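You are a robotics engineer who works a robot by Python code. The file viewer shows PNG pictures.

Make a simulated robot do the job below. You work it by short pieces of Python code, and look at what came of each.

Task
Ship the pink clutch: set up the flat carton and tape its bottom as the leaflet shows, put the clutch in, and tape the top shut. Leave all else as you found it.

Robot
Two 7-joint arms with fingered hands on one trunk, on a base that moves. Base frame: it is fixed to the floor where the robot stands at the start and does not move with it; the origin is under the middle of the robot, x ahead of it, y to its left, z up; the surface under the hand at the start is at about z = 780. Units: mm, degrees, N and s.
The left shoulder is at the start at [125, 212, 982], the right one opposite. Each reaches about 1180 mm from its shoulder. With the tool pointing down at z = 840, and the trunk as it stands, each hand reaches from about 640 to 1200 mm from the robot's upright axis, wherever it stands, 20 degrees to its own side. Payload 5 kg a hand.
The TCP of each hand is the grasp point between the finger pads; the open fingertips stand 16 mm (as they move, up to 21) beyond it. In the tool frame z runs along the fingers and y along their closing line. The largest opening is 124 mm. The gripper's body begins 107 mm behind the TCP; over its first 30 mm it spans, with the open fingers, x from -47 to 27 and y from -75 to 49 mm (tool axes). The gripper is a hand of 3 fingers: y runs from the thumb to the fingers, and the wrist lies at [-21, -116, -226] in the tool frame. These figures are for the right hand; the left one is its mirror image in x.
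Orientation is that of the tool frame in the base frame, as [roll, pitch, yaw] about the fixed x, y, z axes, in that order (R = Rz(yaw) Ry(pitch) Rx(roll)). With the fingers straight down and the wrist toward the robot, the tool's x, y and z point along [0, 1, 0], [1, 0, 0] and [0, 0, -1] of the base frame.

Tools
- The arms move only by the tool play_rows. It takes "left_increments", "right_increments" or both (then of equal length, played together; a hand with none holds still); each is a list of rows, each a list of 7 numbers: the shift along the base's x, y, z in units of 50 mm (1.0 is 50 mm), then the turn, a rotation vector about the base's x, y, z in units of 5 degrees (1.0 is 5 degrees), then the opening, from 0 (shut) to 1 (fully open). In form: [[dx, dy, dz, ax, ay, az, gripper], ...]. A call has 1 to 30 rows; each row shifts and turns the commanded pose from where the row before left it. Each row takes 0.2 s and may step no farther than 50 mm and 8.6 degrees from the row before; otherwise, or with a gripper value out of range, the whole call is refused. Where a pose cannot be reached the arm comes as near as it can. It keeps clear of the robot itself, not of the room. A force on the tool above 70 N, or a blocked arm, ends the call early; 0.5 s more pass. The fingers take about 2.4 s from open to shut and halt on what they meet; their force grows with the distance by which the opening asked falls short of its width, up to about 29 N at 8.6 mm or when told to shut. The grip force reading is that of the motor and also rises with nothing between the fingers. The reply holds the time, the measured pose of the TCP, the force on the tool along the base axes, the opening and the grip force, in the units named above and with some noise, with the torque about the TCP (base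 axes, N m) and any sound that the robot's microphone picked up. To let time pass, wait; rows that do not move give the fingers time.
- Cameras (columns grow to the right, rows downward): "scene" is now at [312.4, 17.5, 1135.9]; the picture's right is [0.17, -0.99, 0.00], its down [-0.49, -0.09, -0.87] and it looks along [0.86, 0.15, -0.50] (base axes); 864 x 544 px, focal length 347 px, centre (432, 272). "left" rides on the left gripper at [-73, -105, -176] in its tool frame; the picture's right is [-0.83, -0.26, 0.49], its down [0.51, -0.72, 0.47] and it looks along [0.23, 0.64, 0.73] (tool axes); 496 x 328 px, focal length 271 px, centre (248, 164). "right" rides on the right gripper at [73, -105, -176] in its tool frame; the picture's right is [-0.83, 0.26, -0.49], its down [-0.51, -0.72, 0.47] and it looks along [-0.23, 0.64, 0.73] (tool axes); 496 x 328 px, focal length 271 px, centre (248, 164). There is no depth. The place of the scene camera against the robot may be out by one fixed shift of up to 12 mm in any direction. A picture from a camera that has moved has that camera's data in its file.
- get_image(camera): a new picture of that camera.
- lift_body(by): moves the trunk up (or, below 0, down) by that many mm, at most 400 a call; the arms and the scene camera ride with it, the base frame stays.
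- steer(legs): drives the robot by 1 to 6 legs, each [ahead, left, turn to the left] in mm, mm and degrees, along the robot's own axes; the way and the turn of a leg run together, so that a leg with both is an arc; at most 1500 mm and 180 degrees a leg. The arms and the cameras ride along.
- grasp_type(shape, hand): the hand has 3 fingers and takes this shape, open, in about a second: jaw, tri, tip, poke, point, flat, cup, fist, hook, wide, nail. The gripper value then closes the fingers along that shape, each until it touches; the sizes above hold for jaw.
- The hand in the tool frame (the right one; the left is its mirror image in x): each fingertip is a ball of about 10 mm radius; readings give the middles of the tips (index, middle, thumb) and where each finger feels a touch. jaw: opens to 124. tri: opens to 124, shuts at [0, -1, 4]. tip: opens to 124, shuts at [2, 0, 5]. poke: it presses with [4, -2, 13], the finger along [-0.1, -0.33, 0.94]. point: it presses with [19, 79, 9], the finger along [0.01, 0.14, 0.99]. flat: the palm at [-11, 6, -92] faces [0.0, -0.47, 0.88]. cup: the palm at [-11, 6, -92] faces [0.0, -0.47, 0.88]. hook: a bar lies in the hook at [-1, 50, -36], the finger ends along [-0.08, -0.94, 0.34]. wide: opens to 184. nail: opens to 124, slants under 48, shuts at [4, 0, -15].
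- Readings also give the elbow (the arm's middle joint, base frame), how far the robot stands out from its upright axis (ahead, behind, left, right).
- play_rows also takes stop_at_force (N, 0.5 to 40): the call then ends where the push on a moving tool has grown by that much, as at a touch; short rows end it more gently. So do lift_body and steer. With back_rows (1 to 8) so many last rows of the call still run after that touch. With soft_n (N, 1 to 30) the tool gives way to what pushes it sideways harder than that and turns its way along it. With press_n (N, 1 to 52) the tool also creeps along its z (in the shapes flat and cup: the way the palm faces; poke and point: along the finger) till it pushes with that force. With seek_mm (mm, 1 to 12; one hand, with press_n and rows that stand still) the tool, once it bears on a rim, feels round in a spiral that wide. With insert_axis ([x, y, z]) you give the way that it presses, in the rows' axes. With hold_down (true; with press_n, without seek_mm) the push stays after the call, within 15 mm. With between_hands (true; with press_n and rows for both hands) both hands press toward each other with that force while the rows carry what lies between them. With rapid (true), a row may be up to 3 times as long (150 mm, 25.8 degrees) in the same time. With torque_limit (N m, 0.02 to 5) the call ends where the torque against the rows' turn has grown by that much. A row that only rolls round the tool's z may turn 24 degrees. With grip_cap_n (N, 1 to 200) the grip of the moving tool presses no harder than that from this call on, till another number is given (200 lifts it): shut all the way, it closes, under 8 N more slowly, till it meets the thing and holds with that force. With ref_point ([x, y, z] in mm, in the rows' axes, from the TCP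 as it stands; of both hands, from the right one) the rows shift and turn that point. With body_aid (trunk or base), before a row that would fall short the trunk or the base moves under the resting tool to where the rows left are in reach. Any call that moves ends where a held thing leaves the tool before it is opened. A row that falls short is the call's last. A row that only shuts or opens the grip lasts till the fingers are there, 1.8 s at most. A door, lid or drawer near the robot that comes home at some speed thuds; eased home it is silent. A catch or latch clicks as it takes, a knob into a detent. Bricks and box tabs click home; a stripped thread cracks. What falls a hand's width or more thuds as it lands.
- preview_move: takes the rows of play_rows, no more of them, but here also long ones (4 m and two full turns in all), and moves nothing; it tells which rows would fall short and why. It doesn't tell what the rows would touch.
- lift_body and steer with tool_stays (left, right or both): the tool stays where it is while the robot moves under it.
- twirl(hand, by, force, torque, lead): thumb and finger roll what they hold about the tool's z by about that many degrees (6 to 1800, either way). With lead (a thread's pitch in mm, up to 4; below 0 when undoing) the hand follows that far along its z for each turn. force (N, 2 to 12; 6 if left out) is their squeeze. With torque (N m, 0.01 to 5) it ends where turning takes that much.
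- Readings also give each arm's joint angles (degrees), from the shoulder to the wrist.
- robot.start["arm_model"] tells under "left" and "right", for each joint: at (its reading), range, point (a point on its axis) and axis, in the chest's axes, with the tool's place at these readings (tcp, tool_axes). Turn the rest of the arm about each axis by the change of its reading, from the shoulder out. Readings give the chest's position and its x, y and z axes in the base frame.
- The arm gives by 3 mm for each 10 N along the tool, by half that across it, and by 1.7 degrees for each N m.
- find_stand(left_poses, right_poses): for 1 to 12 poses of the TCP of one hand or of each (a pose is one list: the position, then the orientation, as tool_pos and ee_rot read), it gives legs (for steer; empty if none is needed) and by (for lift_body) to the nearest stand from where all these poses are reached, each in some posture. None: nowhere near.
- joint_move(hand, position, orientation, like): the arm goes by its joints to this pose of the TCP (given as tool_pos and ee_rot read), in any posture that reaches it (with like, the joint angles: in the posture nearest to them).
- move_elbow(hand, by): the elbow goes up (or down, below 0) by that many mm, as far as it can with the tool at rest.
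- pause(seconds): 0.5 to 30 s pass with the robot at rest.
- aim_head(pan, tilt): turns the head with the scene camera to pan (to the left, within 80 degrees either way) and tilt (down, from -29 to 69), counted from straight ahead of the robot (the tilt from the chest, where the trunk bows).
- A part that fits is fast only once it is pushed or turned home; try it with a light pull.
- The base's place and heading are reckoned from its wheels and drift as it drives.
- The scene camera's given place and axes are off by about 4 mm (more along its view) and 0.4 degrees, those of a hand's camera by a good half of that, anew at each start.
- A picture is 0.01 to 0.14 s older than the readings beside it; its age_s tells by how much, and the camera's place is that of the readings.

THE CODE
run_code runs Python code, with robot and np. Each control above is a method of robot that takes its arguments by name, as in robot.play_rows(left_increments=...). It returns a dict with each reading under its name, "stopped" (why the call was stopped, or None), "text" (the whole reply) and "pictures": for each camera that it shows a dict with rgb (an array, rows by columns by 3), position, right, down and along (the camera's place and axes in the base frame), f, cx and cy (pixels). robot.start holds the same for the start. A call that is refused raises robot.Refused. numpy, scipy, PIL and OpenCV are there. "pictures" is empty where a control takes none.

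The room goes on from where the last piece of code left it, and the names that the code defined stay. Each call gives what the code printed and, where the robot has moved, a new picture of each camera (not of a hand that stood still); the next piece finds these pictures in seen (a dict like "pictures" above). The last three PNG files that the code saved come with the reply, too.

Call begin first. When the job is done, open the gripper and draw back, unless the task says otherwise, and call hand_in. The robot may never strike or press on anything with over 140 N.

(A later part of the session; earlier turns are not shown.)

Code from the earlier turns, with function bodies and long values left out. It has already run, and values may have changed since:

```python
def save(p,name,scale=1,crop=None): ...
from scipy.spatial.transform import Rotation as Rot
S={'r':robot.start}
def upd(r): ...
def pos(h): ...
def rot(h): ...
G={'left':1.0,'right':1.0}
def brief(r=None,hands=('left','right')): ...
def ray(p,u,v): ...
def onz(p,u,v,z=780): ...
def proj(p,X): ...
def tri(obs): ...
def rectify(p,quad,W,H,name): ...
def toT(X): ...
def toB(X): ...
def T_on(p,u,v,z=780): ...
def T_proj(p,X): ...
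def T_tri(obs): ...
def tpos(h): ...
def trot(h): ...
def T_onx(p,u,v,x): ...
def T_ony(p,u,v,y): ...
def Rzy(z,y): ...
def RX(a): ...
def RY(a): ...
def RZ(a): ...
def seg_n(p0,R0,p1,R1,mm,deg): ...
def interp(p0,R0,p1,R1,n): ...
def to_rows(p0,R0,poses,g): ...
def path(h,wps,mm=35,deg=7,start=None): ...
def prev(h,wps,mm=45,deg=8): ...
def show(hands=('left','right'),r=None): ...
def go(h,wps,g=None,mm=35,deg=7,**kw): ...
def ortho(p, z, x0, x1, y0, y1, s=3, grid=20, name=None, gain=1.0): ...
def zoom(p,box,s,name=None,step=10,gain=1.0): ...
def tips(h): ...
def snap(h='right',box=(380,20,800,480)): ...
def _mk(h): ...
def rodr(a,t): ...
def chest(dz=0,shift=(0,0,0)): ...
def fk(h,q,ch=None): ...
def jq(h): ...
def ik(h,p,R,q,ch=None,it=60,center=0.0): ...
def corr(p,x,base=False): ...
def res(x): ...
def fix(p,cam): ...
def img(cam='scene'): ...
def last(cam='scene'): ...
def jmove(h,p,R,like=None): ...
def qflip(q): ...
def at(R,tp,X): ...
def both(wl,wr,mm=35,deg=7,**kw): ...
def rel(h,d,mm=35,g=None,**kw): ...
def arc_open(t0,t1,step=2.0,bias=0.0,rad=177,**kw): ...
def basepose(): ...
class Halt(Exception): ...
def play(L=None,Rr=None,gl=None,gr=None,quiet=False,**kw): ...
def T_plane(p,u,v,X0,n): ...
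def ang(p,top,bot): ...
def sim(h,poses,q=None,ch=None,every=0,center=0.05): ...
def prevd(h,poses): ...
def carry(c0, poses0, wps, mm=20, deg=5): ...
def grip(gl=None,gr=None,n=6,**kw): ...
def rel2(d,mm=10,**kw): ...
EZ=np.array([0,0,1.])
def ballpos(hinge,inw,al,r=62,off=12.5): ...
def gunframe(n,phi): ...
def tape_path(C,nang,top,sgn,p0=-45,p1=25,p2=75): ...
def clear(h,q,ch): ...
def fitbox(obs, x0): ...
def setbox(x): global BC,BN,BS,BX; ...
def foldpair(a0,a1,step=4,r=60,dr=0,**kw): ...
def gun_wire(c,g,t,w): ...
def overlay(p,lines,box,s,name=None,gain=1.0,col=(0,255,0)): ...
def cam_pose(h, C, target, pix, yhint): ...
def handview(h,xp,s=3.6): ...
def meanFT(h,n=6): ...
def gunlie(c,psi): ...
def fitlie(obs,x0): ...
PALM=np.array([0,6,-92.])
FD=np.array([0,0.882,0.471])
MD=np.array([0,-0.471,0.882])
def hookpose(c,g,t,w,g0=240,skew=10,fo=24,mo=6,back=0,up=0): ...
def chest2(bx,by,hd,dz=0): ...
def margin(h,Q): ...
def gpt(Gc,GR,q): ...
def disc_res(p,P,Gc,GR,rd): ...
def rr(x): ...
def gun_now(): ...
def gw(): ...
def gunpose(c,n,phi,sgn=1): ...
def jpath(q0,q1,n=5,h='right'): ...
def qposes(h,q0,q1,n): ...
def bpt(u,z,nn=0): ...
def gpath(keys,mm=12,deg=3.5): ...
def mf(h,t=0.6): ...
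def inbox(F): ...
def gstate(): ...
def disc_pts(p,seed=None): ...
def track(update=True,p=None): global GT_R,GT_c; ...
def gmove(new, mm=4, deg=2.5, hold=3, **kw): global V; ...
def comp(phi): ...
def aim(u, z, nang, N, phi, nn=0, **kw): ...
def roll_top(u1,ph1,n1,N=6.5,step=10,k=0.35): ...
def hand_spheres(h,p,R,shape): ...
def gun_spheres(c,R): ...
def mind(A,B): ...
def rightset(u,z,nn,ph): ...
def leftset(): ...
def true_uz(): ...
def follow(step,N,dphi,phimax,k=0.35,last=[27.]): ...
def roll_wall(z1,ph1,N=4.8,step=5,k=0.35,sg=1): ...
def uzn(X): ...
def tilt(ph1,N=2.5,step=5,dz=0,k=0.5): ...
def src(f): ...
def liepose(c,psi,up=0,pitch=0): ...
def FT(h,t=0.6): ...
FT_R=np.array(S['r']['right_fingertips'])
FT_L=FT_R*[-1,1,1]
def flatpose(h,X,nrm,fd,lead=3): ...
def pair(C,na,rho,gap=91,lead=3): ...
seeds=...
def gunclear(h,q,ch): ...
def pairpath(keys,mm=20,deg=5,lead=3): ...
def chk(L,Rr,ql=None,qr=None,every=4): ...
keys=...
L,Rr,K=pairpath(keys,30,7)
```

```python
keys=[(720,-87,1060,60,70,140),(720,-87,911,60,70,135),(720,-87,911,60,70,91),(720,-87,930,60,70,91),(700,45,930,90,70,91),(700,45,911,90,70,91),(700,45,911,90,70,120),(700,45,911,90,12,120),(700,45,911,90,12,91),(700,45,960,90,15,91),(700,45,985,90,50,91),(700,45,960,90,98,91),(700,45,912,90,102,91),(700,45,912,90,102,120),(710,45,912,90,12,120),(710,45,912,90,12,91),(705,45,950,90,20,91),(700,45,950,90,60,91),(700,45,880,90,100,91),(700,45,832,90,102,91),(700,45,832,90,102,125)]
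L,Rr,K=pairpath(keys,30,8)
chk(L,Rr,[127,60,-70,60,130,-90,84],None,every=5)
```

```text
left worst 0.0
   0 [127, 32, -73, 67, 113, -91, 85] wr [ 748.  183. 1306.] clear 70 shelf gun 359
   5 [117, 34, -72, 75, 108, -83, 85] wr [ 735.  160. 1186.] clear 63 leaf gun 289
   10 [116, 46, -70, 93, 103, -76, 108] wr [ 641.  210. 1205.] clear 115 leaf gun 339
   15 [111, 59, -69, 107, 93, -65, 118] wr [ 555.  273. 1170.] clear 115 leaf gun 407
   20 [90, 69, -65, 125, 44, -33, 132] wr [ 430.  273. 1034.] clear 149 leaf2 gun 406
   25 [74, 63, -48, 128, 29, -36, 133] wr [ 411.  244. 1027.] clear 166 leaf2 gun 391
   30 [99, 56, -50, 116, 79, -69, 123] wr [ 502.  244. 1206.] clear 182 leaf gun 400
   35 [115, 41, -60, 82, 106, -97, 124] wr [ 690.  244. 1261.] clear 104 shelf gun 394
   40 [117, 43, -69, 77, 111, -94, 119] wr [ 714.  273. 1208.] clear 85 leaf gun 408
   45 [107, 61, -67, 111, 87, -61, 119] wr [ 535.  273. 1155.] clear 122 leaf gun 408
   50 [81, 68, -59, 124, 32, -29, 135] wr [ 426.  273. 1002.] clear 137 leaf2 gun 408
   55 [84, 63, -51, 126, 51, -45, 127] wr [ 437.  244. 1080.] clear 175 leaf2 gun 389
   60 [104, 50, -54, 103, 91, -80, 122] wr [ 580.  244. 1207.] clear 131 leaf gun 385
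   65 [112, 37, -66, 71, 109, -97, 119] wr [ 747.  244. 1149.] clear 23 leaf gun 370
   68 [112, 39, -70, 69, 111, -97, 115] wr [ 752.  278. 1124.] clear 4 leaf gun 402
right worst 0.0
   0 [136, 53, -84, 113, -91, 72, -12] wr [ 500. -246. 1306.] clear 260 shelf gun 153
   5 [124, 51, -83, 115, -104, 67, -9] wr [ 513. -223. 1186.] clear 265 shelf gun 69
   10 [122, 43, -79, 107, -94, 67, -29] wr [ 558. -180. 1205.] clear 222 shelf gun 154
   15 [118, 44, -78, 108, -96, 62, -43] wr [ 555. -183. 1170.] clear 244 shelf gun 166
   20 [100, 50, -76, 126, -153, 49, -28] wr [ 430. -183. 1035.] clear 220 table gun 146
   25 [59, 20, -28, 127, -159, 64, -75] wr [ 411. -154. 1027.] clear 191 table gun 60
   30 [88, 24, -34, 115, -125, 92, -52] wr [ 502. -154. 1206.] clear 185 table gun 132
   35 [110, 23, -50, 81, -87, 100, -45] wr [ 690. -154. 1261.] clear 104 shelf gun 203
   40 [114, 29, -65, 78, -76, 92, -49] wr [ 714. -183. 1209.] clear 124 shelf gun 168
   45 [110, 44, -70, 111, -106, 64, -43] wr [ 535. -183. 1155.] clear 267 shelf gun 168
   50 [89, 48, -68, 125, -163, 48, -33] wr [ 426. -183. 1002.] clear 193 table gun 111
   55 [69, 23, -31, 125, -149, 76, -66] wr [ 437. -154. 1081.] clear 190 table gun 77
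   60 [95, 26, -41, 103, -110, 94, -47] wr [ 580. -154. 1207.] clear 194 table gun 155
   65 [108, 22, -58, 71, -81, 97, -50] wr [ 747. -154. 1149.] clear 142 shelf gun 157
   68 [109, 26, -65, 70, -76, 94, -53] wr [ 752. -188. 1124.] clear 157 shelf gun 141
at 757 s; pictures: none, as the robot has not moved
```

```python
r=upd(robot.grasp_type(shape='flat',hand='left'));G['left']=1.0;print(r['left_fingertips'])
PL,PR=pair((700,-80,1050),60,62,150)
ql=ik('left',PL[0],PL[1],[127,32,-73,67,113,-91,85],it=80,center=0.05)[0];print(ql,jq('left'))
ch=chest()
for f in np.linspace(0,1,7):
    q=jq('left')*(1-f)+ql*f;p_,R_,ax,pt=fk('left',q);print(q.round(),'tip',(p_+R_@FT_L[1]).round(),'thumb',(p_+R_@FT_L[2]).round(),'cam',(p_+R_@[-73,-105,-176]).round(),clear('left',q,ch))
psL=qposes('left',jq('left'),ql,22);psL[-1]=PL
psR=path('right',[PR],15,4)
prevd('left',psL);prevd('right',psR);print(len(psR))
for p_,R_ in psR[::3]: print((p_+R_.apply(FT_R[1])).round())
```

```text
[[-14.7, 114.1, -24.2], [14.8, 125.8, -17.4], [-59.9, 64.4, -54.9]]
[123.3  38.5 -67.   77.7 111.1 -85.5  84.7] [130.3  60.5 -73.9  94.1 117.1 -80.9 -44.5]
[130.  60. -74.  94. 117. -81. -44.] tip [ 636.  128. 1131.] thumb [ 557.  173. 1164.] cam [ 494.  339. 1279.] (np.float64(241.3303723640526), 'leaf')
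[129.  57. -73.  91. 116. -82. -23.] tip [ 677.  112. 1129.] thumb [ 598.  136. 1178.] cam [ 517.  290. 1300.] (np.float64(229.6699577485432), 'shelf')
[128.  53. -72.  89. 115. -82.  -1.] tip [ 714.  100. 1120.] thumb [ 643.  107. 1186.] cam [ 552.  243. 1319.] (np.float64(207.698161095287), 'shelf')
[127.  50. -70.  86. 114. -83.  20.] tip [ 743.   91. 1104.] thumb [ 690.   84. 1185.] cam [ 596.  201. 1333.] (np.float64(186.70871662406293), 'shelf')
[126.  46. -69.  83. 113. -84.  42.] tip [ 763.   84. 1083.] thumb [ 734.   69. 1174.] cam [ 647.  167. 1340.] (np.float64(166.86211610021866), 'shelf')
[124.  42. -68.  80. 112. -85.  63.] tip [ 772.   76. 1060.] thumb [ 770.   59. 1155.] cam [ 699.  141. 1337.] (np.float64(148.32346462413489), 'shelf')
[123.  39. -67.  78. 111. -85.  85.] tip [ 770.   64. 1037.] thumb [ 796.   53. 1129.] cam [ 750.  124. 1323.] (np.float64(117.50283825162896), 'shelf')
left ['every row is in reach']
right ['every row is in reach']
16
[ 445. -347.  923.]
[ 478. -322.  943.]
[ 511. -295.  965.]
[ 544. -268.  987.]
[ 577. -241. 1011.]
[ 611. -213. 1037.]
at 758 s; pictures: scene, right, left
```

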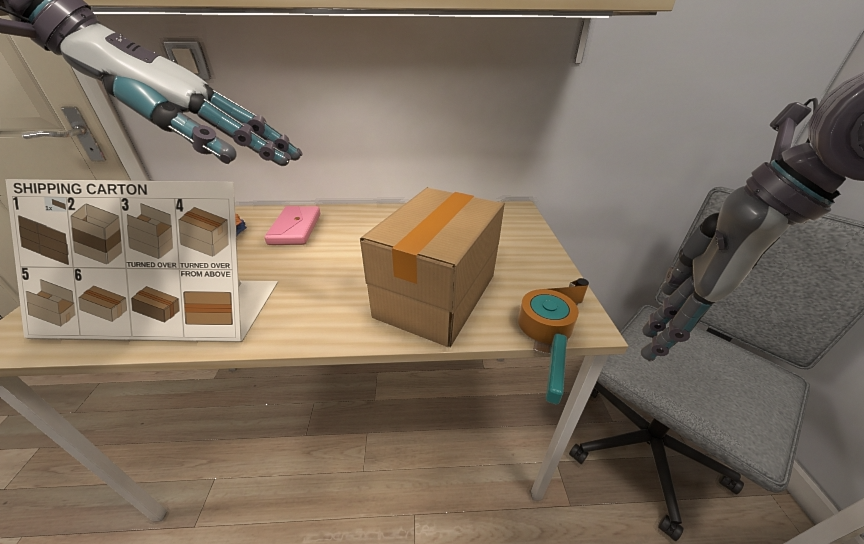

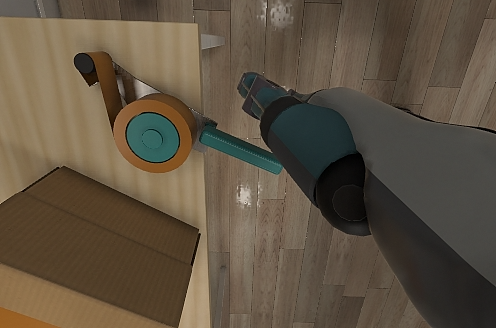

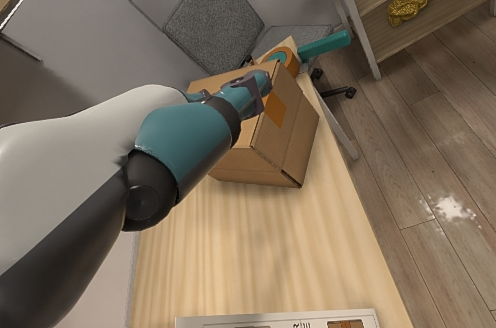

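```python
r=upd(robot.pause(seconds=0.6));print(r['left_fingertips'],r['right_fingertips'])
FT_R=np.array(r['right_fingertips']);FT_L=np.array(r['left_fingertips'])
for T_ in(FT_R,FT_L): print([(round(t[0]),round((t-PALM)@FD,1),round((t-PALM)@MD,1)) for t in T_])
PL,PR=pair((700,-80,1050),60,62,150)
ql=ik('left',PL[0],PL[1],[127,32,-73,67,113,-91,85],it=80,center=0.05)[0]
psL=qposes('left',jq('left'),ql,22);psL[-1]=PL
psR=path('right',[PR],15,4)
play(L=psL,Rr=psR)
```

```text
[[-16.0, 116.1, -25.8], [15.6, 131.2, -24.3], [-52.8, 69.1, -58.3]] [[15.8, 114.5, -25.0], [-14.7, 130.6, -24.3], [50.7, 69.3, -58.1]]
[(16, np.float64(127.3), np.float64(8.0)), (-15, np.float64(141.8), np.float64(1.0)), (51, np.float64(71.8), np.float64(0.1))]
[(-16, np.float64(128.3), np.float64(6.5)), (16, np.float64(142.3), np.float64(0.7)), (-53, np.float64(71.5), np.float64(0.0))]
t 763.0 stopped: None
  L [ 718.3  -20.8 1126.5] z [0.13, -0.88, -0.46] y [0.51, 0.45, -0.73] F [-1.2 -0.1 -0.3] T [-0.03, -0.04, 0.02] gap 119.0 gf 0.1 flat J [139, 42, -92, 95, 97, -61, 130] elb [ 327.  463. 1242.]
  R [ 666.2 -132.8 1127.4] z [0.86, 0.23, -0.45] y [-0.19, -0.68, -0.71] F [-0.8  0.3  0.2] T [0.04, 0.01, 0.02] gap 0.1 gf 0.0 flat J [154, 35, -106, 112, -105, 86, 35] elb [ 318. -499. 1341.]
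at 763 s; pictures: scene, right, left
```

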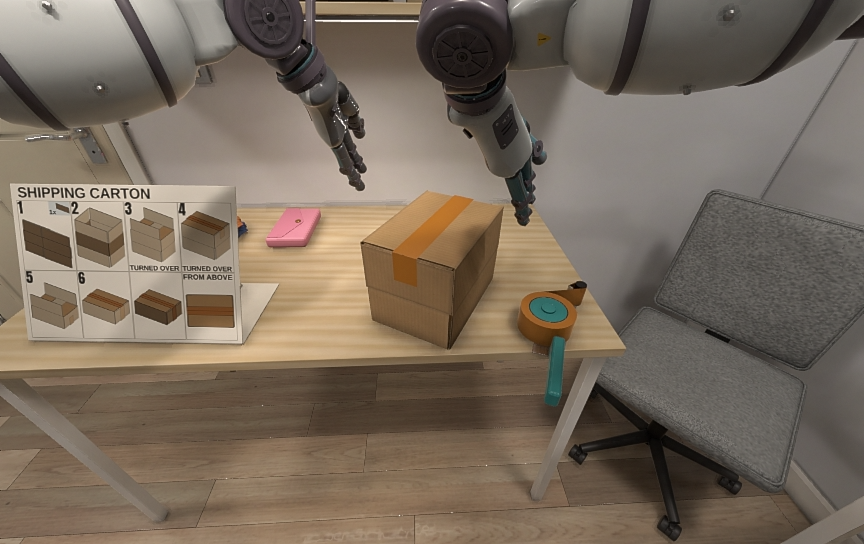

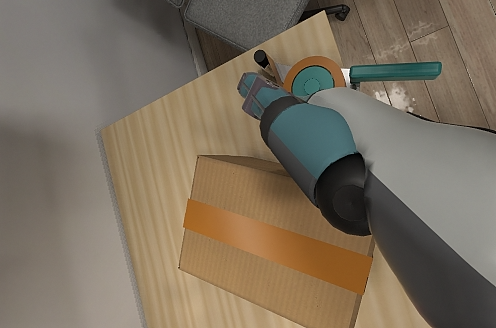

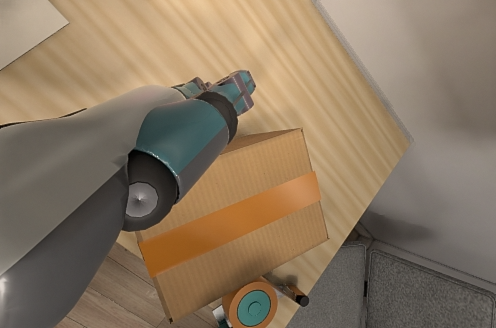

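```python
r=upd(robot.pause(seconds=0.6));print(r['left_fingertips'],r['right_fingertips'])
FT_R=(np.array(r['right_fingertips'])+np.array(r['left_fingertips'])*[-1,1,1]+FT_R+FT_L*[-1,1,1])/4;FT_L=FT_R*[-1,1,1]
def flatpose(h,X,nrm,fd,lead=5):
    T_=FT_R if h=='right' else FT_L
    v=T_[1]-T_[0];n=MD+FD*np.tan(np.radians(lead));n=n-np.array([1,0,0])*(n@v)/v[0];n/=np.linalg.norm(n)
    f=FD-n*(FD@n);f/=np.linalg.norm(f)
    A=np.column_stack([f,n,np.cross(f,n)]);B=np.column_stack([fd,nrm,np.cross(fd,nrm)])
    R=Rot.from_matrix(B@A.T);tp=(T_[0]+T_[1])/2+n*10
    return (np.array(X,float)-R.apply(tp),R)
import functools
_pp=pairpath
pairpath=lambda keys,mm=20,deg=5,lead=6:_pp(keys,mm,deg,lead)
keys=[(700,-80,1050,60,62,150),(720,-87,911,60,66,135),(720,-87,911,60,66,91),(720,-87,930,60,66,91),(700,25,930,90,70,91),(700,25,911,90,70,91),(700,25,911,90,70,120),(700,25,911,90,12,120),(700,25,911,90,12,91),(700,25,960,90,15,91),(700,25,985,90,50,91),(700,20,960,90,98,91),(700,20,912,90,102,91),(700,20,912,90,102,120),(710,20,912,90,12,120),(710,20,912,90,12,91),(705,20,950,90,20,91),(700,0,950,90,60,91),(690,-20,880,90,100,91),(690,-20,832,90,102,91),(690,-20,832,90,102,125)]
L,Rr,K=pairpath(keys,30,8)
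chk(L,Rr,None,None,every=5)
PL,PR=pair((700,-80,1050),60,62,150,6)
both([PL],[PR],mm=20,deg=5)
```

```text
[[-16.7, 117.6, -30.3], [15.6, 131.2, -24.3], [-50.7, 69.2, -58.2]] [[16.3, 113.7, -24.5], [-14.7, 130.6, -24.3], [50.7, 69.3, -58.1]]
left worst 0.0
   0 [123, 41, -73, 82, 114, -73, 99] wr [ 688.  215. 1273.] clear 106 shelf gun 357
   5 [114, 38, -72, 82, 107, -70, 100] wr [ 699.  173. 1170.] clear 75 leaf gun 284
   10 [115, 49, -72, 101, 95, -65, 133] wr [ 597.  206. 1197.] clear 126 leaf gun 338
   15 [106, 61, -70, 115, 77, -52, 142] wr [ 507.  247. 1139.] clear 133 leaf gun 383
   20 [67, 61, -47, 125, 19, -29, 155] wr [410. 247. 981.] clear 149 leaf2 gun 383
   25 [64, 51, -32, 128, 35, -45, 137] wr [ 413.  218. 1049.] clear 181 leaf2 gun 370
   30 [88, 43, -33, 113, 70, -82, 140] wr [ 517.  217. 1217.] clear 185 leaf gun 376
   35 [109, 33, -50, 77, 97, -101, 143] wr [ 712.  213. 1258.] clear 90 shelf gun 366
   40 [108, 44, -59, 89, 97, -85, 139] wr [ 656.  242. 1207.] clear 101 leaf gun 380
   45 [93, 59, -56, 118, 67, -53, 141] wr [ 490.  242. 1119.] clear 140 leaf gun 380
   50 [54, 53, -33, 123, 17, -26, 141] wr [413. 242. 945.] clear 139 leaf2 gun 380
   55 [70, 45, -30, 125, 48, -62, 135] wr [ 445.  205. 1101.] clear 194 leaf2 gun 354
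   60 [92, 35, -37, 101, 76, -92, 143] wr [ 595.  185. 1203.] clear 130 leaf gun 327
   65 [101, 31, -53, 77, 94, -95, 142] wr [ 723.  173. 1129.] clear 38 leaf gun 298
   67 [103, 34, -56, 77, 97, -94, 140] wr [ 723.  207. 1129.] clear 20 leaf gun 332
right worst 0.0
   0 [135, 54, -86, 123, -110, 71, 14] wr [ 439. -216. 1273.] clear 325 shelf gun 146
   5 [122, 50, -85, 119, -119, 67, 14] wr [ 484. -199. 1170.] clear 298 shelf gun 73
   10 [121, 44, -81, 108, -101, 61, -14] wr [ 547. -177. 1197.] clear 230 shelf gun 162
   15 [115, 48, -80, 115, -114, 53, -20] wr [ 507. -197. 1139.] clear 286 shelf gun 153
   20 [62, 38, -39, 126, -163, 46, -41] wr [ 410. -197.  981.] clear 185 table gun 80
   25 [57, 14, -21, 127, -157, 67, -65] wr [ 413. -168. 1049.] clear 199 table gun 69
   30 [86, 22, -30, 112, -126, 94, -37] wr [ 518. -169. 1217.] clear 187 table gun 120
   35 [108, 22, -48, 76, -90, 101, -30] wr [ 712. -173. 1258.] clear 90 shelf gun 198
   40 [109, 34, -60, 89, -88, 84, -32] wr [ 657. -202. 1207.] clear 148 shelf gun 151
   45 [100, 47, -65, 118, -124, 57, -24] wr [ 490. -202. 1119.] clear 255 table gun 151
   50 [51, 28, -28, 123, -163, 40, -59] wr [ 413. -202.  945.] clear 154 table gun 52
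   55 [66, 20, -24, 124, -146, 78, -54] wr [ 445. -181. 1101.] clear 196 table gun 85
   60 [92, 27, -36, 100, -110, 95, -34] wr [ 596. -201. 1203.] clear 190 shelf gun 154
   65 [102, 28, -54, 76, -87, 94, -36] wr [ 723. -213. 1129.] clear 174 shelf gun 113
   67 [104, 32, -58, 77, -83, 92, -38] wr [ 723. -247. 1129.] clear 174 shelf gun 82
t 765.3 stopped: None
  L [ 710.6   18.7 1148.5] z [-0.22, -0.93, -0.28] y [0.52, 0.13, -0.85] F [ 0.5 -0.9 -0.1] T [-0.02, -0.02, 0.03] gap 119.0 gf 0.1 flat J [131, 43, -83, 82, 121, -70, 97] elb [ 331.  470. 1196.]
  R [ 616.9 -138.8 1145.3] z [0.7, 0.66, -0.28] y [0.15, -0.52, -0.84] F [ 0.4  0.7 -0.8] T [0.01, -0.01, 0.01] gap 0.1 gf 0.0 flat J [147, 54, -97, 124, -107, 67, 16] elb [ 243. -616. 1263.]
at 765 s; pictures: scene, right, left
```

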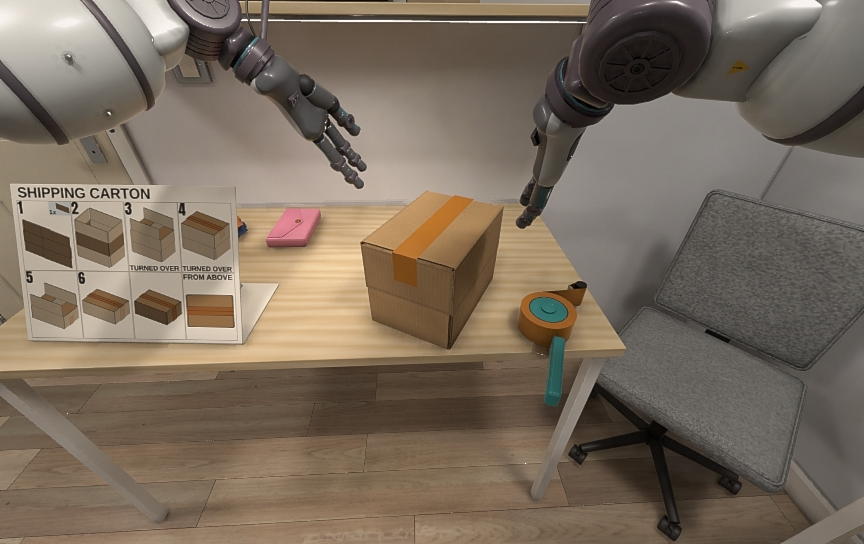

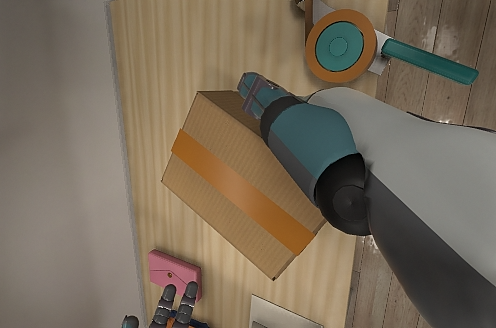

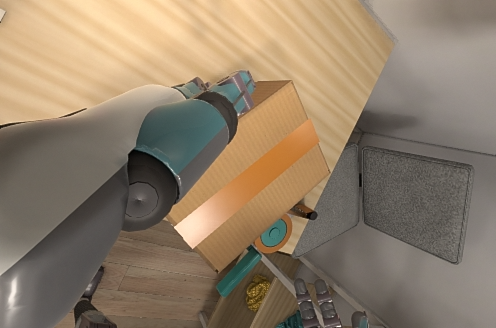

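```python
KK=np.array([700,-80,1050,60,62,150.])
def pgo(keys,mm=20,deg=5,**kw):
    global KK
    L,Rr,K=pairpath([KK]+list(keys),mm,deg);r=play(L=L,Rr=Rr,**kw);KK=np.array(keys[-1],float);return r
pgo([(721,-87,990,60,66,135),(721,-87,911,60,66,125),(721,-87,911,60,66,103)],mm=15)
def tipsn(na=None):
    n=RZ(KK[3]).apply([1,0,0])
    for h in('left','right'): print(h,[round(float((t-KK[:3])@n),1) for t in tips(h)],S['r'].get(h+'_touch'))
tipsn()
```

```text
t 768.5 stopped: None
  L [ 711.9  -30.  1008.9] z [-0.24, -0.92, -0.3] y [0.47, 0.16, -0.87] F [-0.5 -0.6 -0.2] T [0.01, 0.01, -0.01] gap 119.0 gf 0.0 flat J [123, 39, -87, 83, 116, -62, 98] elb [ 351.  447. 1150.]
  R [ 669.1 -105.7 1011.8] z [0.68, 0.67, -0.3] y [0.09, -0.48, -0.87] F [-0.9  0.   0.4] T [0.01, -0.02, 0.0] gap 0.1 gf 0.0 flat J [135, 48, -101, 118, -117, 59, 20] elb [ 294. -585. 1214.]
left [118.9, 114.6, 130.4] None
right [-107.5, -111.6, -127.6] None
at 769 s; pictures: scene, right, left
```

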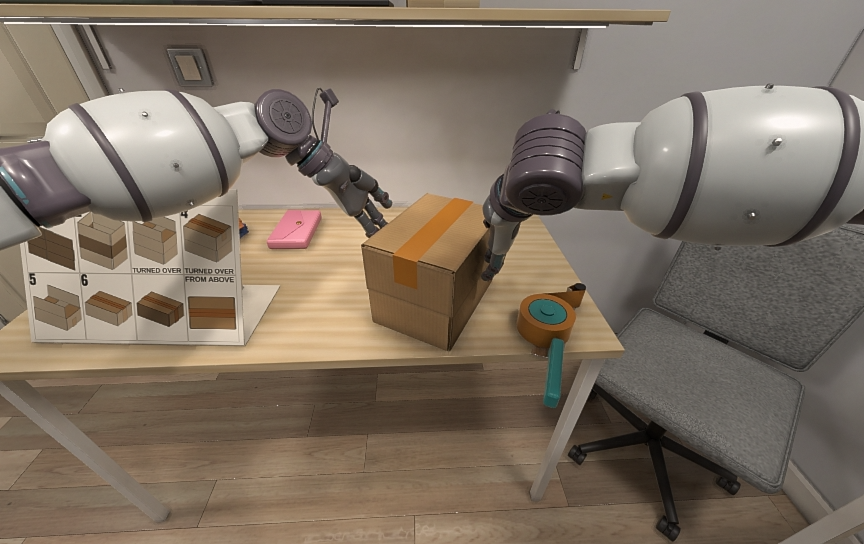

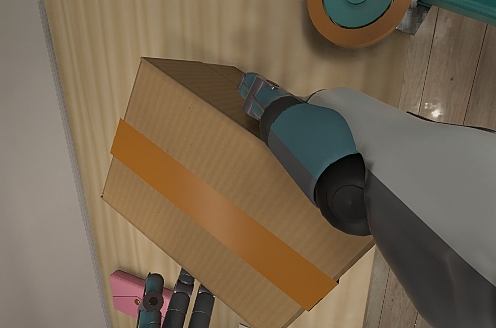

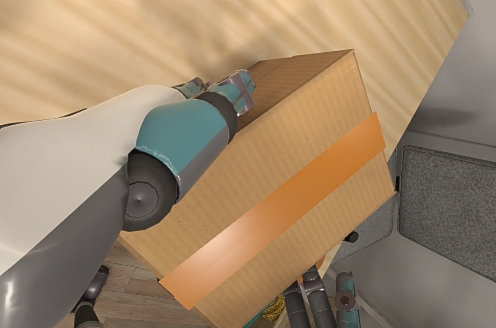

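```python
pgo([(721,-87,911,60,66,97)],mm=3,quiet=True)
Z=[[0,0,0,0,0,0,1.0]]*8
r=upd(robot.play_rows(left_increments=Z,right_increments=Z,press_n=6,between_hands=True));show();tipsn()
```

```text
t 771.4 stopped: None
  L [ 706.7  -46.3 1011.6] z [-0.24, -0.92, -0.31] y [0.47, 0.17, -0.86] F [1.8 3.5 0.9] T [0.36, -0.22, 0.11] gap 119.0 gf 0.1 flat J [123, 38, -87, 84, 115, -61, 100] elb [ 355.  437. 1152.]
  R [ 678.3  -96.1 1009.5] z [0.68, 0.67, -0.31] y [0.08, -0.49, -0.86] F [-0.9 -2.5 -0.1] T [-0.29, 0.15, -0.08] gap 0.1 gf 0.0 flat J [134, 46, -101, 116, -117, 59, 20] elb [ 307. -572. 1216.]
   > left_mean force: [1.4, 1.44, 0.41]
   > left_touch: [-, [16.3, 128.9, -17.1], -]
   > right_mean force: [-1.24, -1.08, 0.55]
   > right_touch: [-, [-15.3, 129.7, -20.4], -]
left [102.9, 100.0, 113.9] [None, [16.3, 128.9, -17.1], None]
right [-110.9, -103.5, -115.1] [None, [-15.3, 129.7, -20.4], None]
at 771 s; pictures: scene, right, left
```

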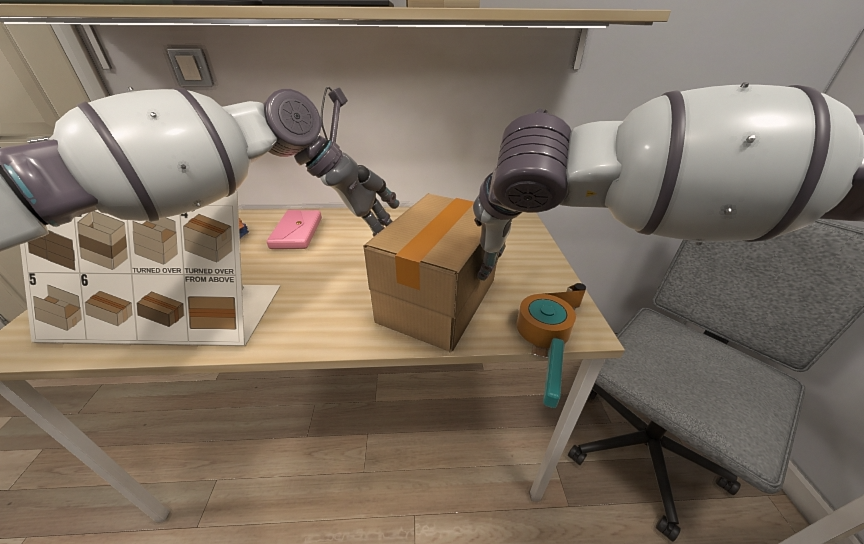

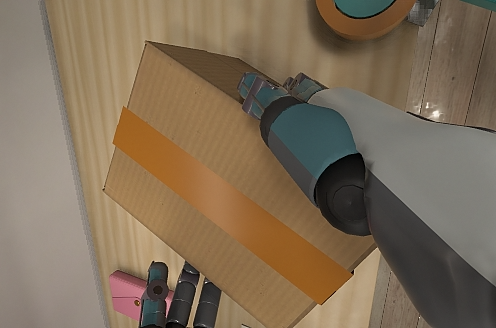

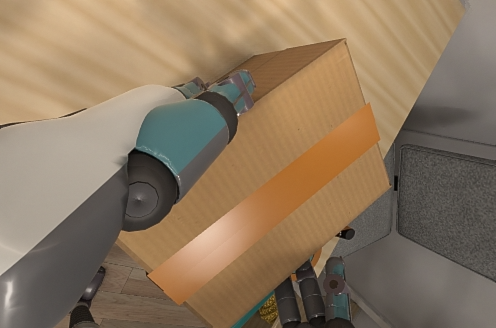

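```python
for i in range(2):
    r=upd(robot.play_rows(left_increments=Z,right_increments=Z,press_n=8,between_hands=True));show();tipsn();print(r['left_fingertips'],r['right_fingertips'])
```

```text
t 773.5 stopped: None
  L [ 706.1  -48.  1008.5] z [-0.23, -0.92, -0.32] y [0.48, 0.18, -0.86] F [ 4.6  7.5 -0.1] T [0.79, -0.43, 0.2] gap 119.0 gf 0.0 flat J [124, 38, -88, 84, 114, -61, 101] elb [ 357.  441. 1154.]
  R [ 679.5  -93.8 1007. ] z [0.67, 0.66, -0.33] y [0.08, -0.5, -0.86] F [-5.6 -6.3 -0.9] T [-0.77, 0.46, -0.2] gap 119.1 gf 0.0 flat J [135, 46, -101, 115, -116, 60, 20] elb [ 310. -567. 1214.]
   > left_mean force: [4.48, 4.33, 0.15]
   > left_touch: [-, [15.3, 129.0, -18.6], -]
   > right_mean force: [-4.85, -4.39, -0.4]
   > right_touch: [-, [-15.7, 129.4, -18.9], -]
left [102.6, 99.7, 112.7] [None, [15.3, 129.0, -18.6], None]
right [-103.4, -100.1, -112.9] [None, [-15.7, 129.4, -18.9], None]
[[-16.4, 118.9, -29.9], [14.9, 132.3, -25.0], [-50.7, 69.2, -58.2]] [[16.2, 118.7, -30.3], [-15.4, 132.3, -24.6], [50.7, 69.3, -58.1]]
t 775.2 stopped: None
  L [ 706.3  -45.1 1009.7] z [-0.23, -0.92, -0.33] y [0.48, 0.18, -0.86] F [5.1 7.2 0.1] T [0.82, -0.52, 0.25] gap 119.0 gf 0.0 flat J [124, 38, -88, 84, 114, -61, 101] elb [ 351.  440. 1155.]
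  R [ 678.4  -96.8 1008.3] z [0.68, 0.66, -0.33] y [0.08, -0.51, -0.86] F [-4.4 -7.8 -1. ] T [-0.8, 0.54, -0.22] gap 119.1 gf 0.0 flat J [135, 46, -101, 116, -116, 60, 20] elb [ 309. -568. 1215.]
   > left_mean force: [6.72, 6.15, -0.59]
   > left_touch: [-, [16.6, 127.5, -17.3], -]
   > right_mean force: [-6.84, -6.06, -0.87]
   > right_touch: [-, [-16.8, 128.5, -16.9], -]
left [105.6, 100.2, 115.5] [None, [16.6, 127.5, -17.3], None]
right [-106.9, -102.3, -116.2] [None, [-16.8, 128.5, -16.9], None]
[[-16.4, 118.9, -29.9], [16.2, 131.0, -22.8], [-50.7, 69.2, -58.2]] [[16.2, 118.7, -30.3], [-15.1, 130.9, -23.7], [50.7, 69.3, -58.1]]
at 775 s; pictures: scene, right
```

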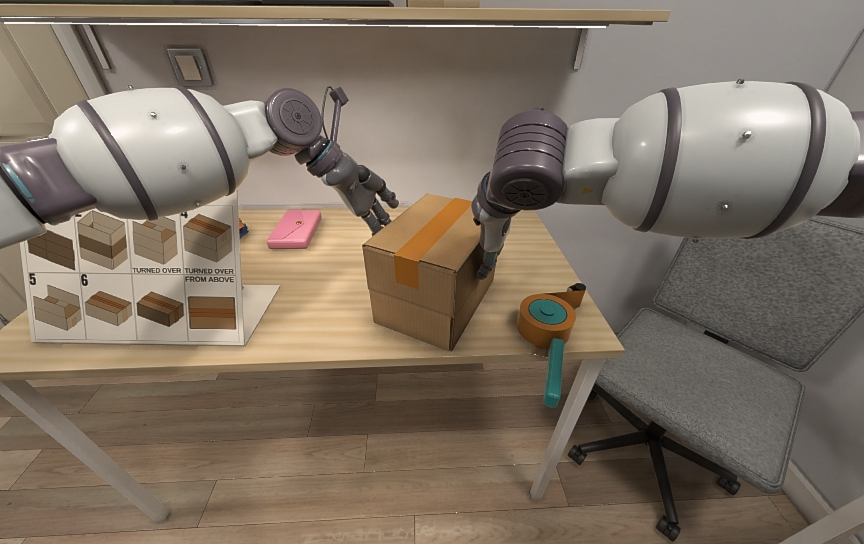

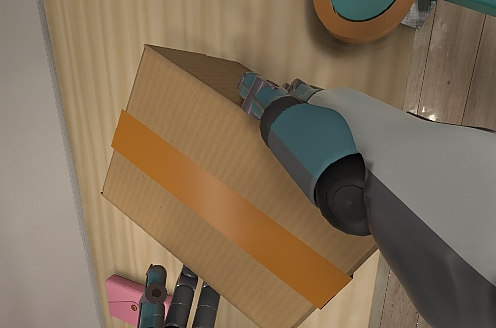

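```python
FT_R=np.array([[16.2,118.7,-30.3],[-15.2,131.2,-23.8],[50.7,69.3,-58.1]]);FT_L=FT_R*[-1,1,1]
pgo([(721,-87,911,60,66,98)],mm=3,quiet=True)
PL,PR=pair(KK[:3],*KK[3:],6);both([PL],[PR],mm=4,deg=3);tipsn()
pgo([(721,-87,911,60,66,94)],mm=3,quiet=True)
r=upd(robot.play_rows(left_increments=Z*2,right_increments=Z*2,press_n=7,between_hands=True));show();tipsn();print(r['left_fingertips'],r['right_fingertips'])
```

```text
Traceback (most recent call last):
  File "code154", line 2, in <module>
    pgo([(721,-87,911,60,66,98)],mm=3,quiet=True)
    ~~~^^^^^^^^^^^^^^^^^^^^^^^^^^^^^^^^^^^^^^^^^^
  File "code151", line 4, in pgo
    L,Rr,K=pairpath([KK]+list(keys),mm,deg);r=play(L=L,Rr=Rr,**kw);KK=np.array(keys[-1],float);return r
                                              ~~~~^^^^^^^^^^^^^^^^
  File "code35", line 13, in play
    r=upd(robot.play_rows(**aa,**kw))
          ~~~~~~~~~~~~~~~^^^^^^^^^^^
Refused: row 1 steps farther than a row can; nothing moved
at 775 s; pictures: scene
```

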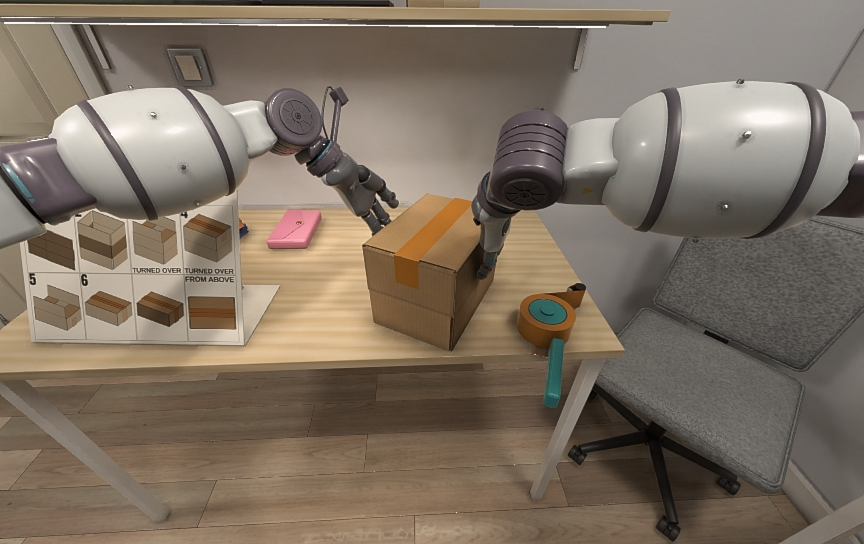

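```python
both([(tpos('left')+BN*9,None)],[(tpos('right')-BN*9,None)],mm=3,quiet=True)
KK=np.array([721,-87,911,60,66,100.])
PL,PR=pair(KK[:3],*KK[3:],6);both([PL],[PR],mm=4,deg=3,quiet=True);tipsn()
pgo([(721,-87,911,60,66,94)],mm=3,quiet=True)
r=upd(robot.play_rows(left_increments=Z*2,right_increments=Z*2,press_n=7,between_hands=True));show();tipsn();print(r['left_fingertips'],r['right_fingertips'])
```

```text
left [108.2, 106.5, 115.0] None
right [-107.0, -105.1, -113.9] None
t 782.4 stopped: None
  L [ 695.   -42.6 1006. ] z [-0.35, -0.86, -0.38] y [0.54, 0.15, -0.83] F [ 3.6  5.8 -0.3] T [0.58, -0.36, 0.28] gap 0.2 gf 0.1 flat J [123, 37, -86, 83, 114, -66, 92] elb [ 359.  433. 1151.]
  R [ 668.3  -85.1 1005.1] z [0.56, 0.73, -0.38] y [0.14, -0.54, -0.83] F [-3.1 -6.6  0.2] T [-0.57, 0.31, -0.25] gap 0.0 gf 0.0 flat J [135, 46, -101, 115, -111, 59, 7] elb [ 308. -572. 1213.]
   > left_mean force: [3.68, 3.54, 0.07]
   > left_touch: [[-16.8, 118.2, -26.4], [15.5, 130.5, -19.1], -]
   > right_mean force: [-3.79, -3.39, 0.6]
   > right_touch: [[16.9, 117.1, -23.1], [-15.5, 127.9, -17.5], -]
left [102.8, 102.2, 104.1] [[-16.8, 118.2, -26.4], [15.5, 130.5, -19.1], None]
right [-100.6, -99.7, -102.9] [[16.9, 117.1, -23.1], [-15.5, 127.9, -17.5], None]
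[[-16.5, 120.3, -33.0], [14.8, 131.7, -26.0], [-50.7, 69.2, -58.2]] [[17.6, 119.7, -32.0], [-15.3, 130.7, -24.4], [50.7, 69.3, -58.1]]
at 782 s; pictures: scene, right, left
```

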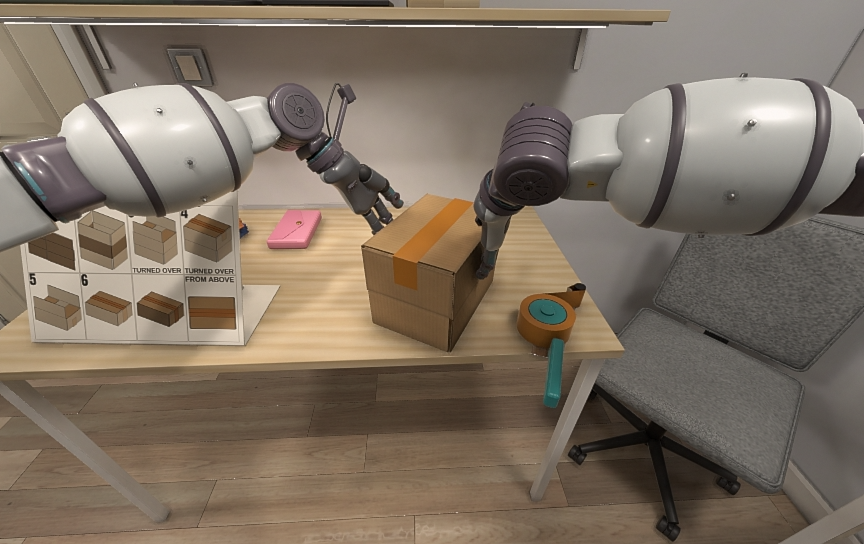

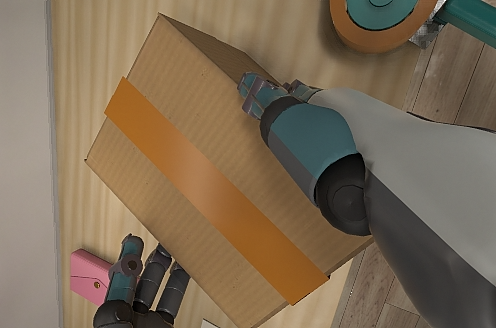

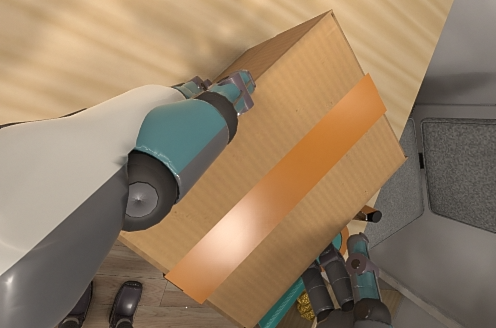

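```python
def kframe(k): return RZ(k[3]-90)*RY(k[4])
def bcarry(keys,N=8,mm=15,deg=4,hold=2,**kw):
    global KK
    rows=[];k0=KK.copy();c_ref=toB(KK[:3]-tpos('right'))
    for b in keys:
        b=np.array(list(b)+[KK[5]],float)[:6];a=k0.copy()
        n=max(1,int(np.ceil(np.linalg.norm((a-b)[:3])/mm)),int(np.ceil(np.hypot(a[3]-b[3],a[4]-b[4])/deg)))
        for f in np.linspace(0,1,n+1)[1:]:
            k=a*(1-f)+b*f
            rows.append([float(x) for x in np.r_[toB(k[:3]-k0[:3])/50,toB(np.degrees((kframe(k)*kframe(k0).inv()).as_rotvec()))/5,1.0]]);k0=k
    rows+=[[0,0,0,0,0,0,1.0]]*hold
    assert len(rows)<=30,len(rows)
    r=upd(robot.play_rows(left_increments=rows,right_increments=rows,press_n=N,between_hands=True,ref_point=[float(x) for x in c_ref],**kw))
    KK=k0;show();tipsn();print('mid',(sum(tips('left')[:2])+sum(tips('right')[:2]))/4)
    if r['stopped'] or 'out of reach' in r['text']: raise Halt(str(r['stopped']))
bcarry([(721,-87,929,60,66)],mm=5,hold=4)
```

```text
t 784.5 stopped: None
  L [ 694.6  -41.  1024.1] z [-0.35, -0.86, -0.38] y [0.54, 0.15, -0.83] F [4.5 6.5 0.5] T [0.63, -0.36, 0.38] gap 0.2 gf 0.1 flat J [124, 37, -85, 83, 114, -67, 93] elb [ 360.  435. 1156.]
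  R [ 668.4  -86.8 1022.1] z [0.57, 0.73, -0.39] y [0.14, -0.54, -0.83] F [-4.5 -8.3 -0.8] T [-0.65, 0.42, -0.37] gap 0.0 gf 0.0 flat J [136, 46, -100, 115, -109, 60, 6] elb [ 306. -576. 1221.]
   > left_mean force: [6.35, 6.05, -0.44]
   > left_touch: [[-17.8, 114.9, -22.9], [15.3, 127.0, -16.7], -]
   > right_mean force: [-6.38, -5.84, -0.72]
   > right_touch: [[17.4, 116.2, -23.0], [-14.8, 127.7, -15.5], -]
left [100.8, 102.0, 105.6] [[-17.8, 114.9, -22.9], [15.3, 127.0, -16.7], None]
right [-100.0, -99.9, -104.8] [[17.4, 116.2, -23.0], [-14.8, 127.7, -15.5], None]
mid [721.2 -86.3 930.5]
at 784 s; pictures: scene, right, left
```

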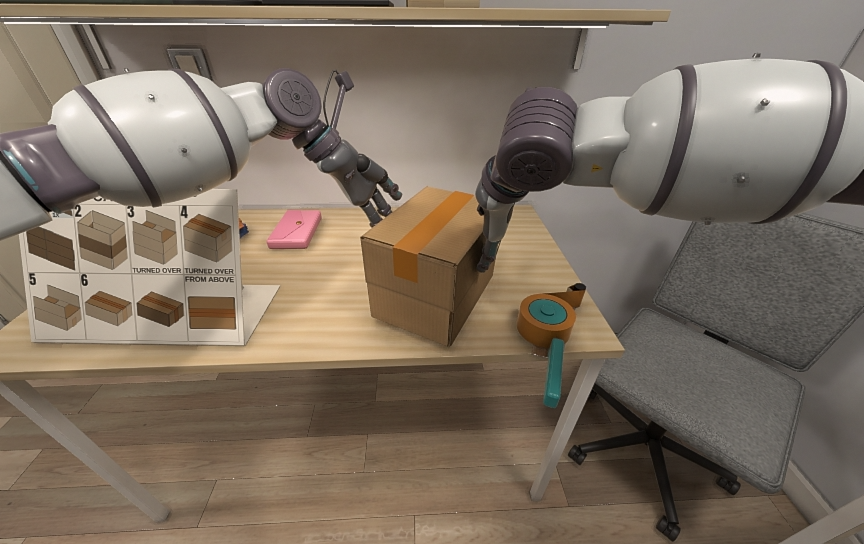

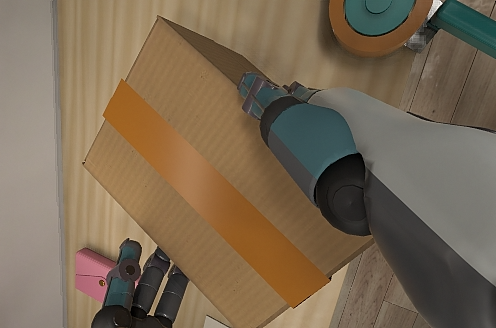

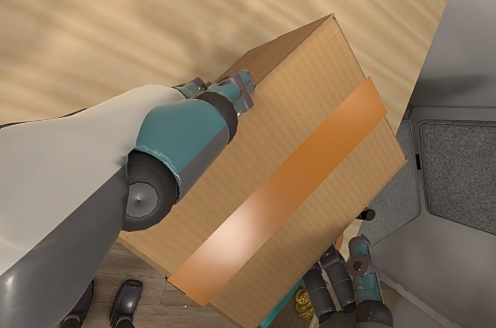

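```python
bcarry([(700,25,929,90,66)],mm=10,deg=2.5)
bcarry([(700,25,911.5,90,66)],mm=3,hold=3)
```

```text
t 787.8 stopped: None
  L [ 656.8   51.1 1024. ] z [0.13, -0.92, -0.38] y [0.39, 0.4, -0.83] F [ 0.5  7.7 -1.1] T [0.68, 0.03, 0.33] gap 119.2 gf 0.0 flat J [127, 54, -89, 106, 96, -57, 132] elb [ 264.  539. 1170.]
  R [ 656.    -2.  1022.4] z [0.13, 0.92, -0.38] y [0.39, -0.4, -0.83] F [-0.5 -8.4 -0.6] T [-0.71, 0.07, -0.31] gap 119.1 gf 0.0 flat J [131, 42, -95, 106, -90, 53, -33] elb [ 333. -541. 1202.]
   > left_mean force: [2.3, 7.19, -0.8]
   > left_touch: [[-17.1, 114.9, -23.1], [14.7, 127.4, -16.4], -]
   > right_mean force: [-2.1, -6.89, -0.55]
   > right_touch: [[16.2, 116.2, -22.2], [-14.4, 127.3, -17.2], -]
left [99.4, 99.3, 104.7] [[-17.1, 114.9, -23.1], [14.7, 127.4, -16.4], None]
right [-100.6, -102.3, -105.7] [[16.2, 116.2, -22.2], [-14.4, 127.3, -17.2], None]
mid [702.2  24.  929.8]
t 789.9 stopped: None
  L [ 657.6   51.5 1005.8] z [0.12, -0.92, -0.38] y [0.39, 0.4, -0.83] F [-0.6  8.6 -0.5] T [0.67, 0.07, 0.37] gap 0.1 gf 0.1 flat J [126, 54, -90, 106, 95, -56, 132] elb [ 266.  540. 1160.]
  R [ 656.3   -1.8 1004.7] z [0.13, 0.92, -0.38] y [0.39, -0.4, -0.83] F [ 0.6 -8.3 -0.7] T [-0.67, 0.03, -0.37] gap 0.2 gf 0.0 flat J [130, 41, -96, 106, -92, 52, -33] elb [ 338. -542. 1194.]
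   > left_mean force: [2.84, 7.5, -0.24]
   > left_touch: [[-16.7, 115.8, -23.7], [15.4, 127.8, -17.5], -]
   > right_mean force: [-2.27, -7.91, -0.49]
   > right_touch: [[17.2, 116.5, -24.3], [-15.3, 128.4, -16.8], -]
left [101.7, 101.3, 105.1] [[-16.7, 115.8, -23.7], [15.4, 127.8, -17.5], None]
right [-100.4, -102.1, -105.5] [[17.2, 116.5, -24.3], [-15.3, 128.4, -16.8], None]
mid [703.   25.1 912. ]
at 790 s; pictures: scene, right, left
```

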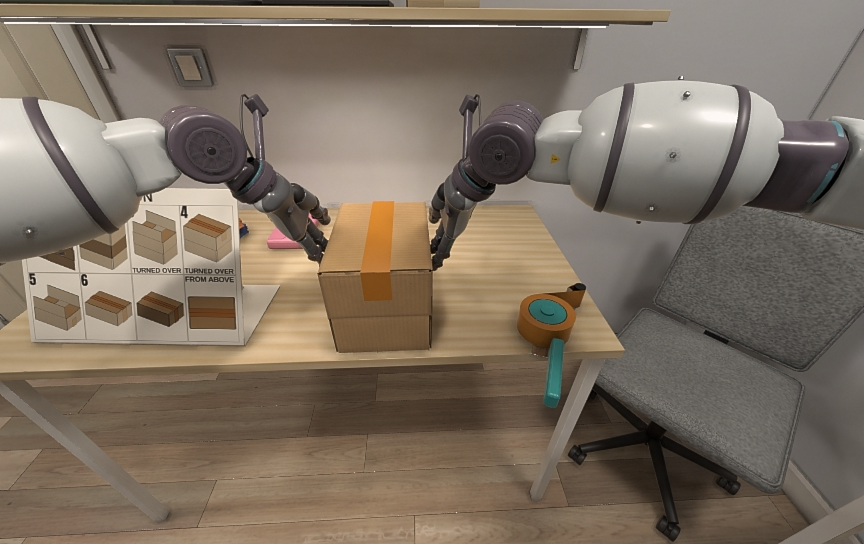

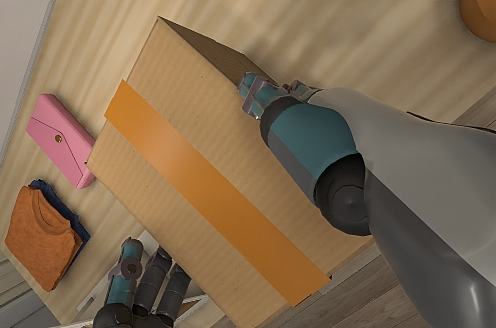

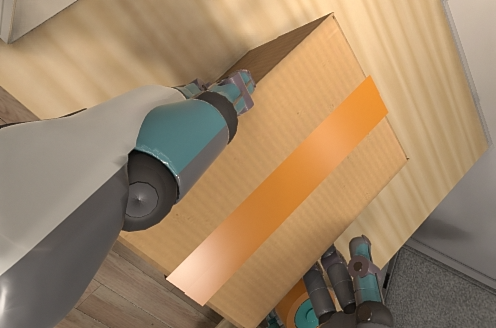

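```python
bcarry([(700,25,910,90,66)],mm=3,hold=2)
def release(gap=112):
    global KK
    n=RZ(KK[3]).apply([1,0,0])
    both([(tpos('left')+n*12,None)],[(tpos('right')-n*12,None)],mm=3,quiet=True)
    KK[5]=gap;PL,PR=pair(KK[:3],*KK[3:],6);both([PL],[PR],mm=6,deg=3,quiet=True)
def squeeze(N=8):
    pgo([np.r_[KK[:5],95]],mm=5,quiet=True)
    r=upd(robot.play_rows(left_increments=Z*2,right_increments=Z*2,press_n=N,between_hands=True));show();tipsn()
release()
L,Rr,K=pairpath([KK,(702,25,911,90,14,112)],20,5);prevd('left',L);prevd('right',Rr)
pgo([(702,25,911,90,14,112)])
```

```text
t 790.7 stopped: None
  L [ 657.6   50.7 1005.7] z [0.13, -0.92, -0.38] y [0.39, 0.4, -0.83] F [0.1 8.3 0.7] T [0.72, 0.01, 0.37] gap 119.0 gf 0.1 flat J [126, 54, -90, 106, 95, -56, 133] elb [ 266.  540. 1160.]
  R [ 656.1   -2.4 1005.9] z [0.13, 0.91, -0.38] y [0.39, -0.4, -0.83] F [-1.  -8.4  0.2] T [-0.78, 0.08, -0.41] gap 0.2 gf 0.0 flat J [130, 42, -96, 106, -92, 52, -33] elb [ 337. -541. 1192.]
   > left_mean force: [2.18, 7.8, 0.76]
   > left_touch: [[-17.3, 115.8, -23.7], [14.5, 128.6, -16.9], -]
   > right_mean force: [-3.06, -7.81, 0.04]
   > right_touch: [[16.4, 115.6, -23.1], [-15.7, 128.3, -16.8], -]
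left [99.8, 100.6, 104.6] [[-17.3, 115.8, -23.7], [14.5, 128.6, -16.9], None]
right [-101.3, -103.0, -106.3] [[16.4, 115.6, -23.1], [-15.7, 128.3, -16.8], None]
mid [702.6  24.  913. ]
left ['every row is in reach']
right ['every row is in reach']
t 797.2 stopped: None
  L [598.8  76.8 933.7] z [0.35, -0.93, -0.12] y [0.91, 0.37, -0.2] F [0.7 0.5 0.1] T [0.02, -0.01, -0.03] gap 119.0 gf 0.1 flat J [79, 65, -64, 125, 2, -26, 163] elb [133. 591. 991.]
  R [598.8 -24.2 930.3] z [0.36, 0.93, -0.13] y [0.9, -0.38, -0.21] F [-0.2 -0.9  0. ] T [0.01, 0.01, -0.03] gap 0.1 gf 0.1 flat J [57, 34, -36, 125, -164, 46, -57] elb [ 151. -500.  780.]
at 797 s; pictures: scene, right, left
```

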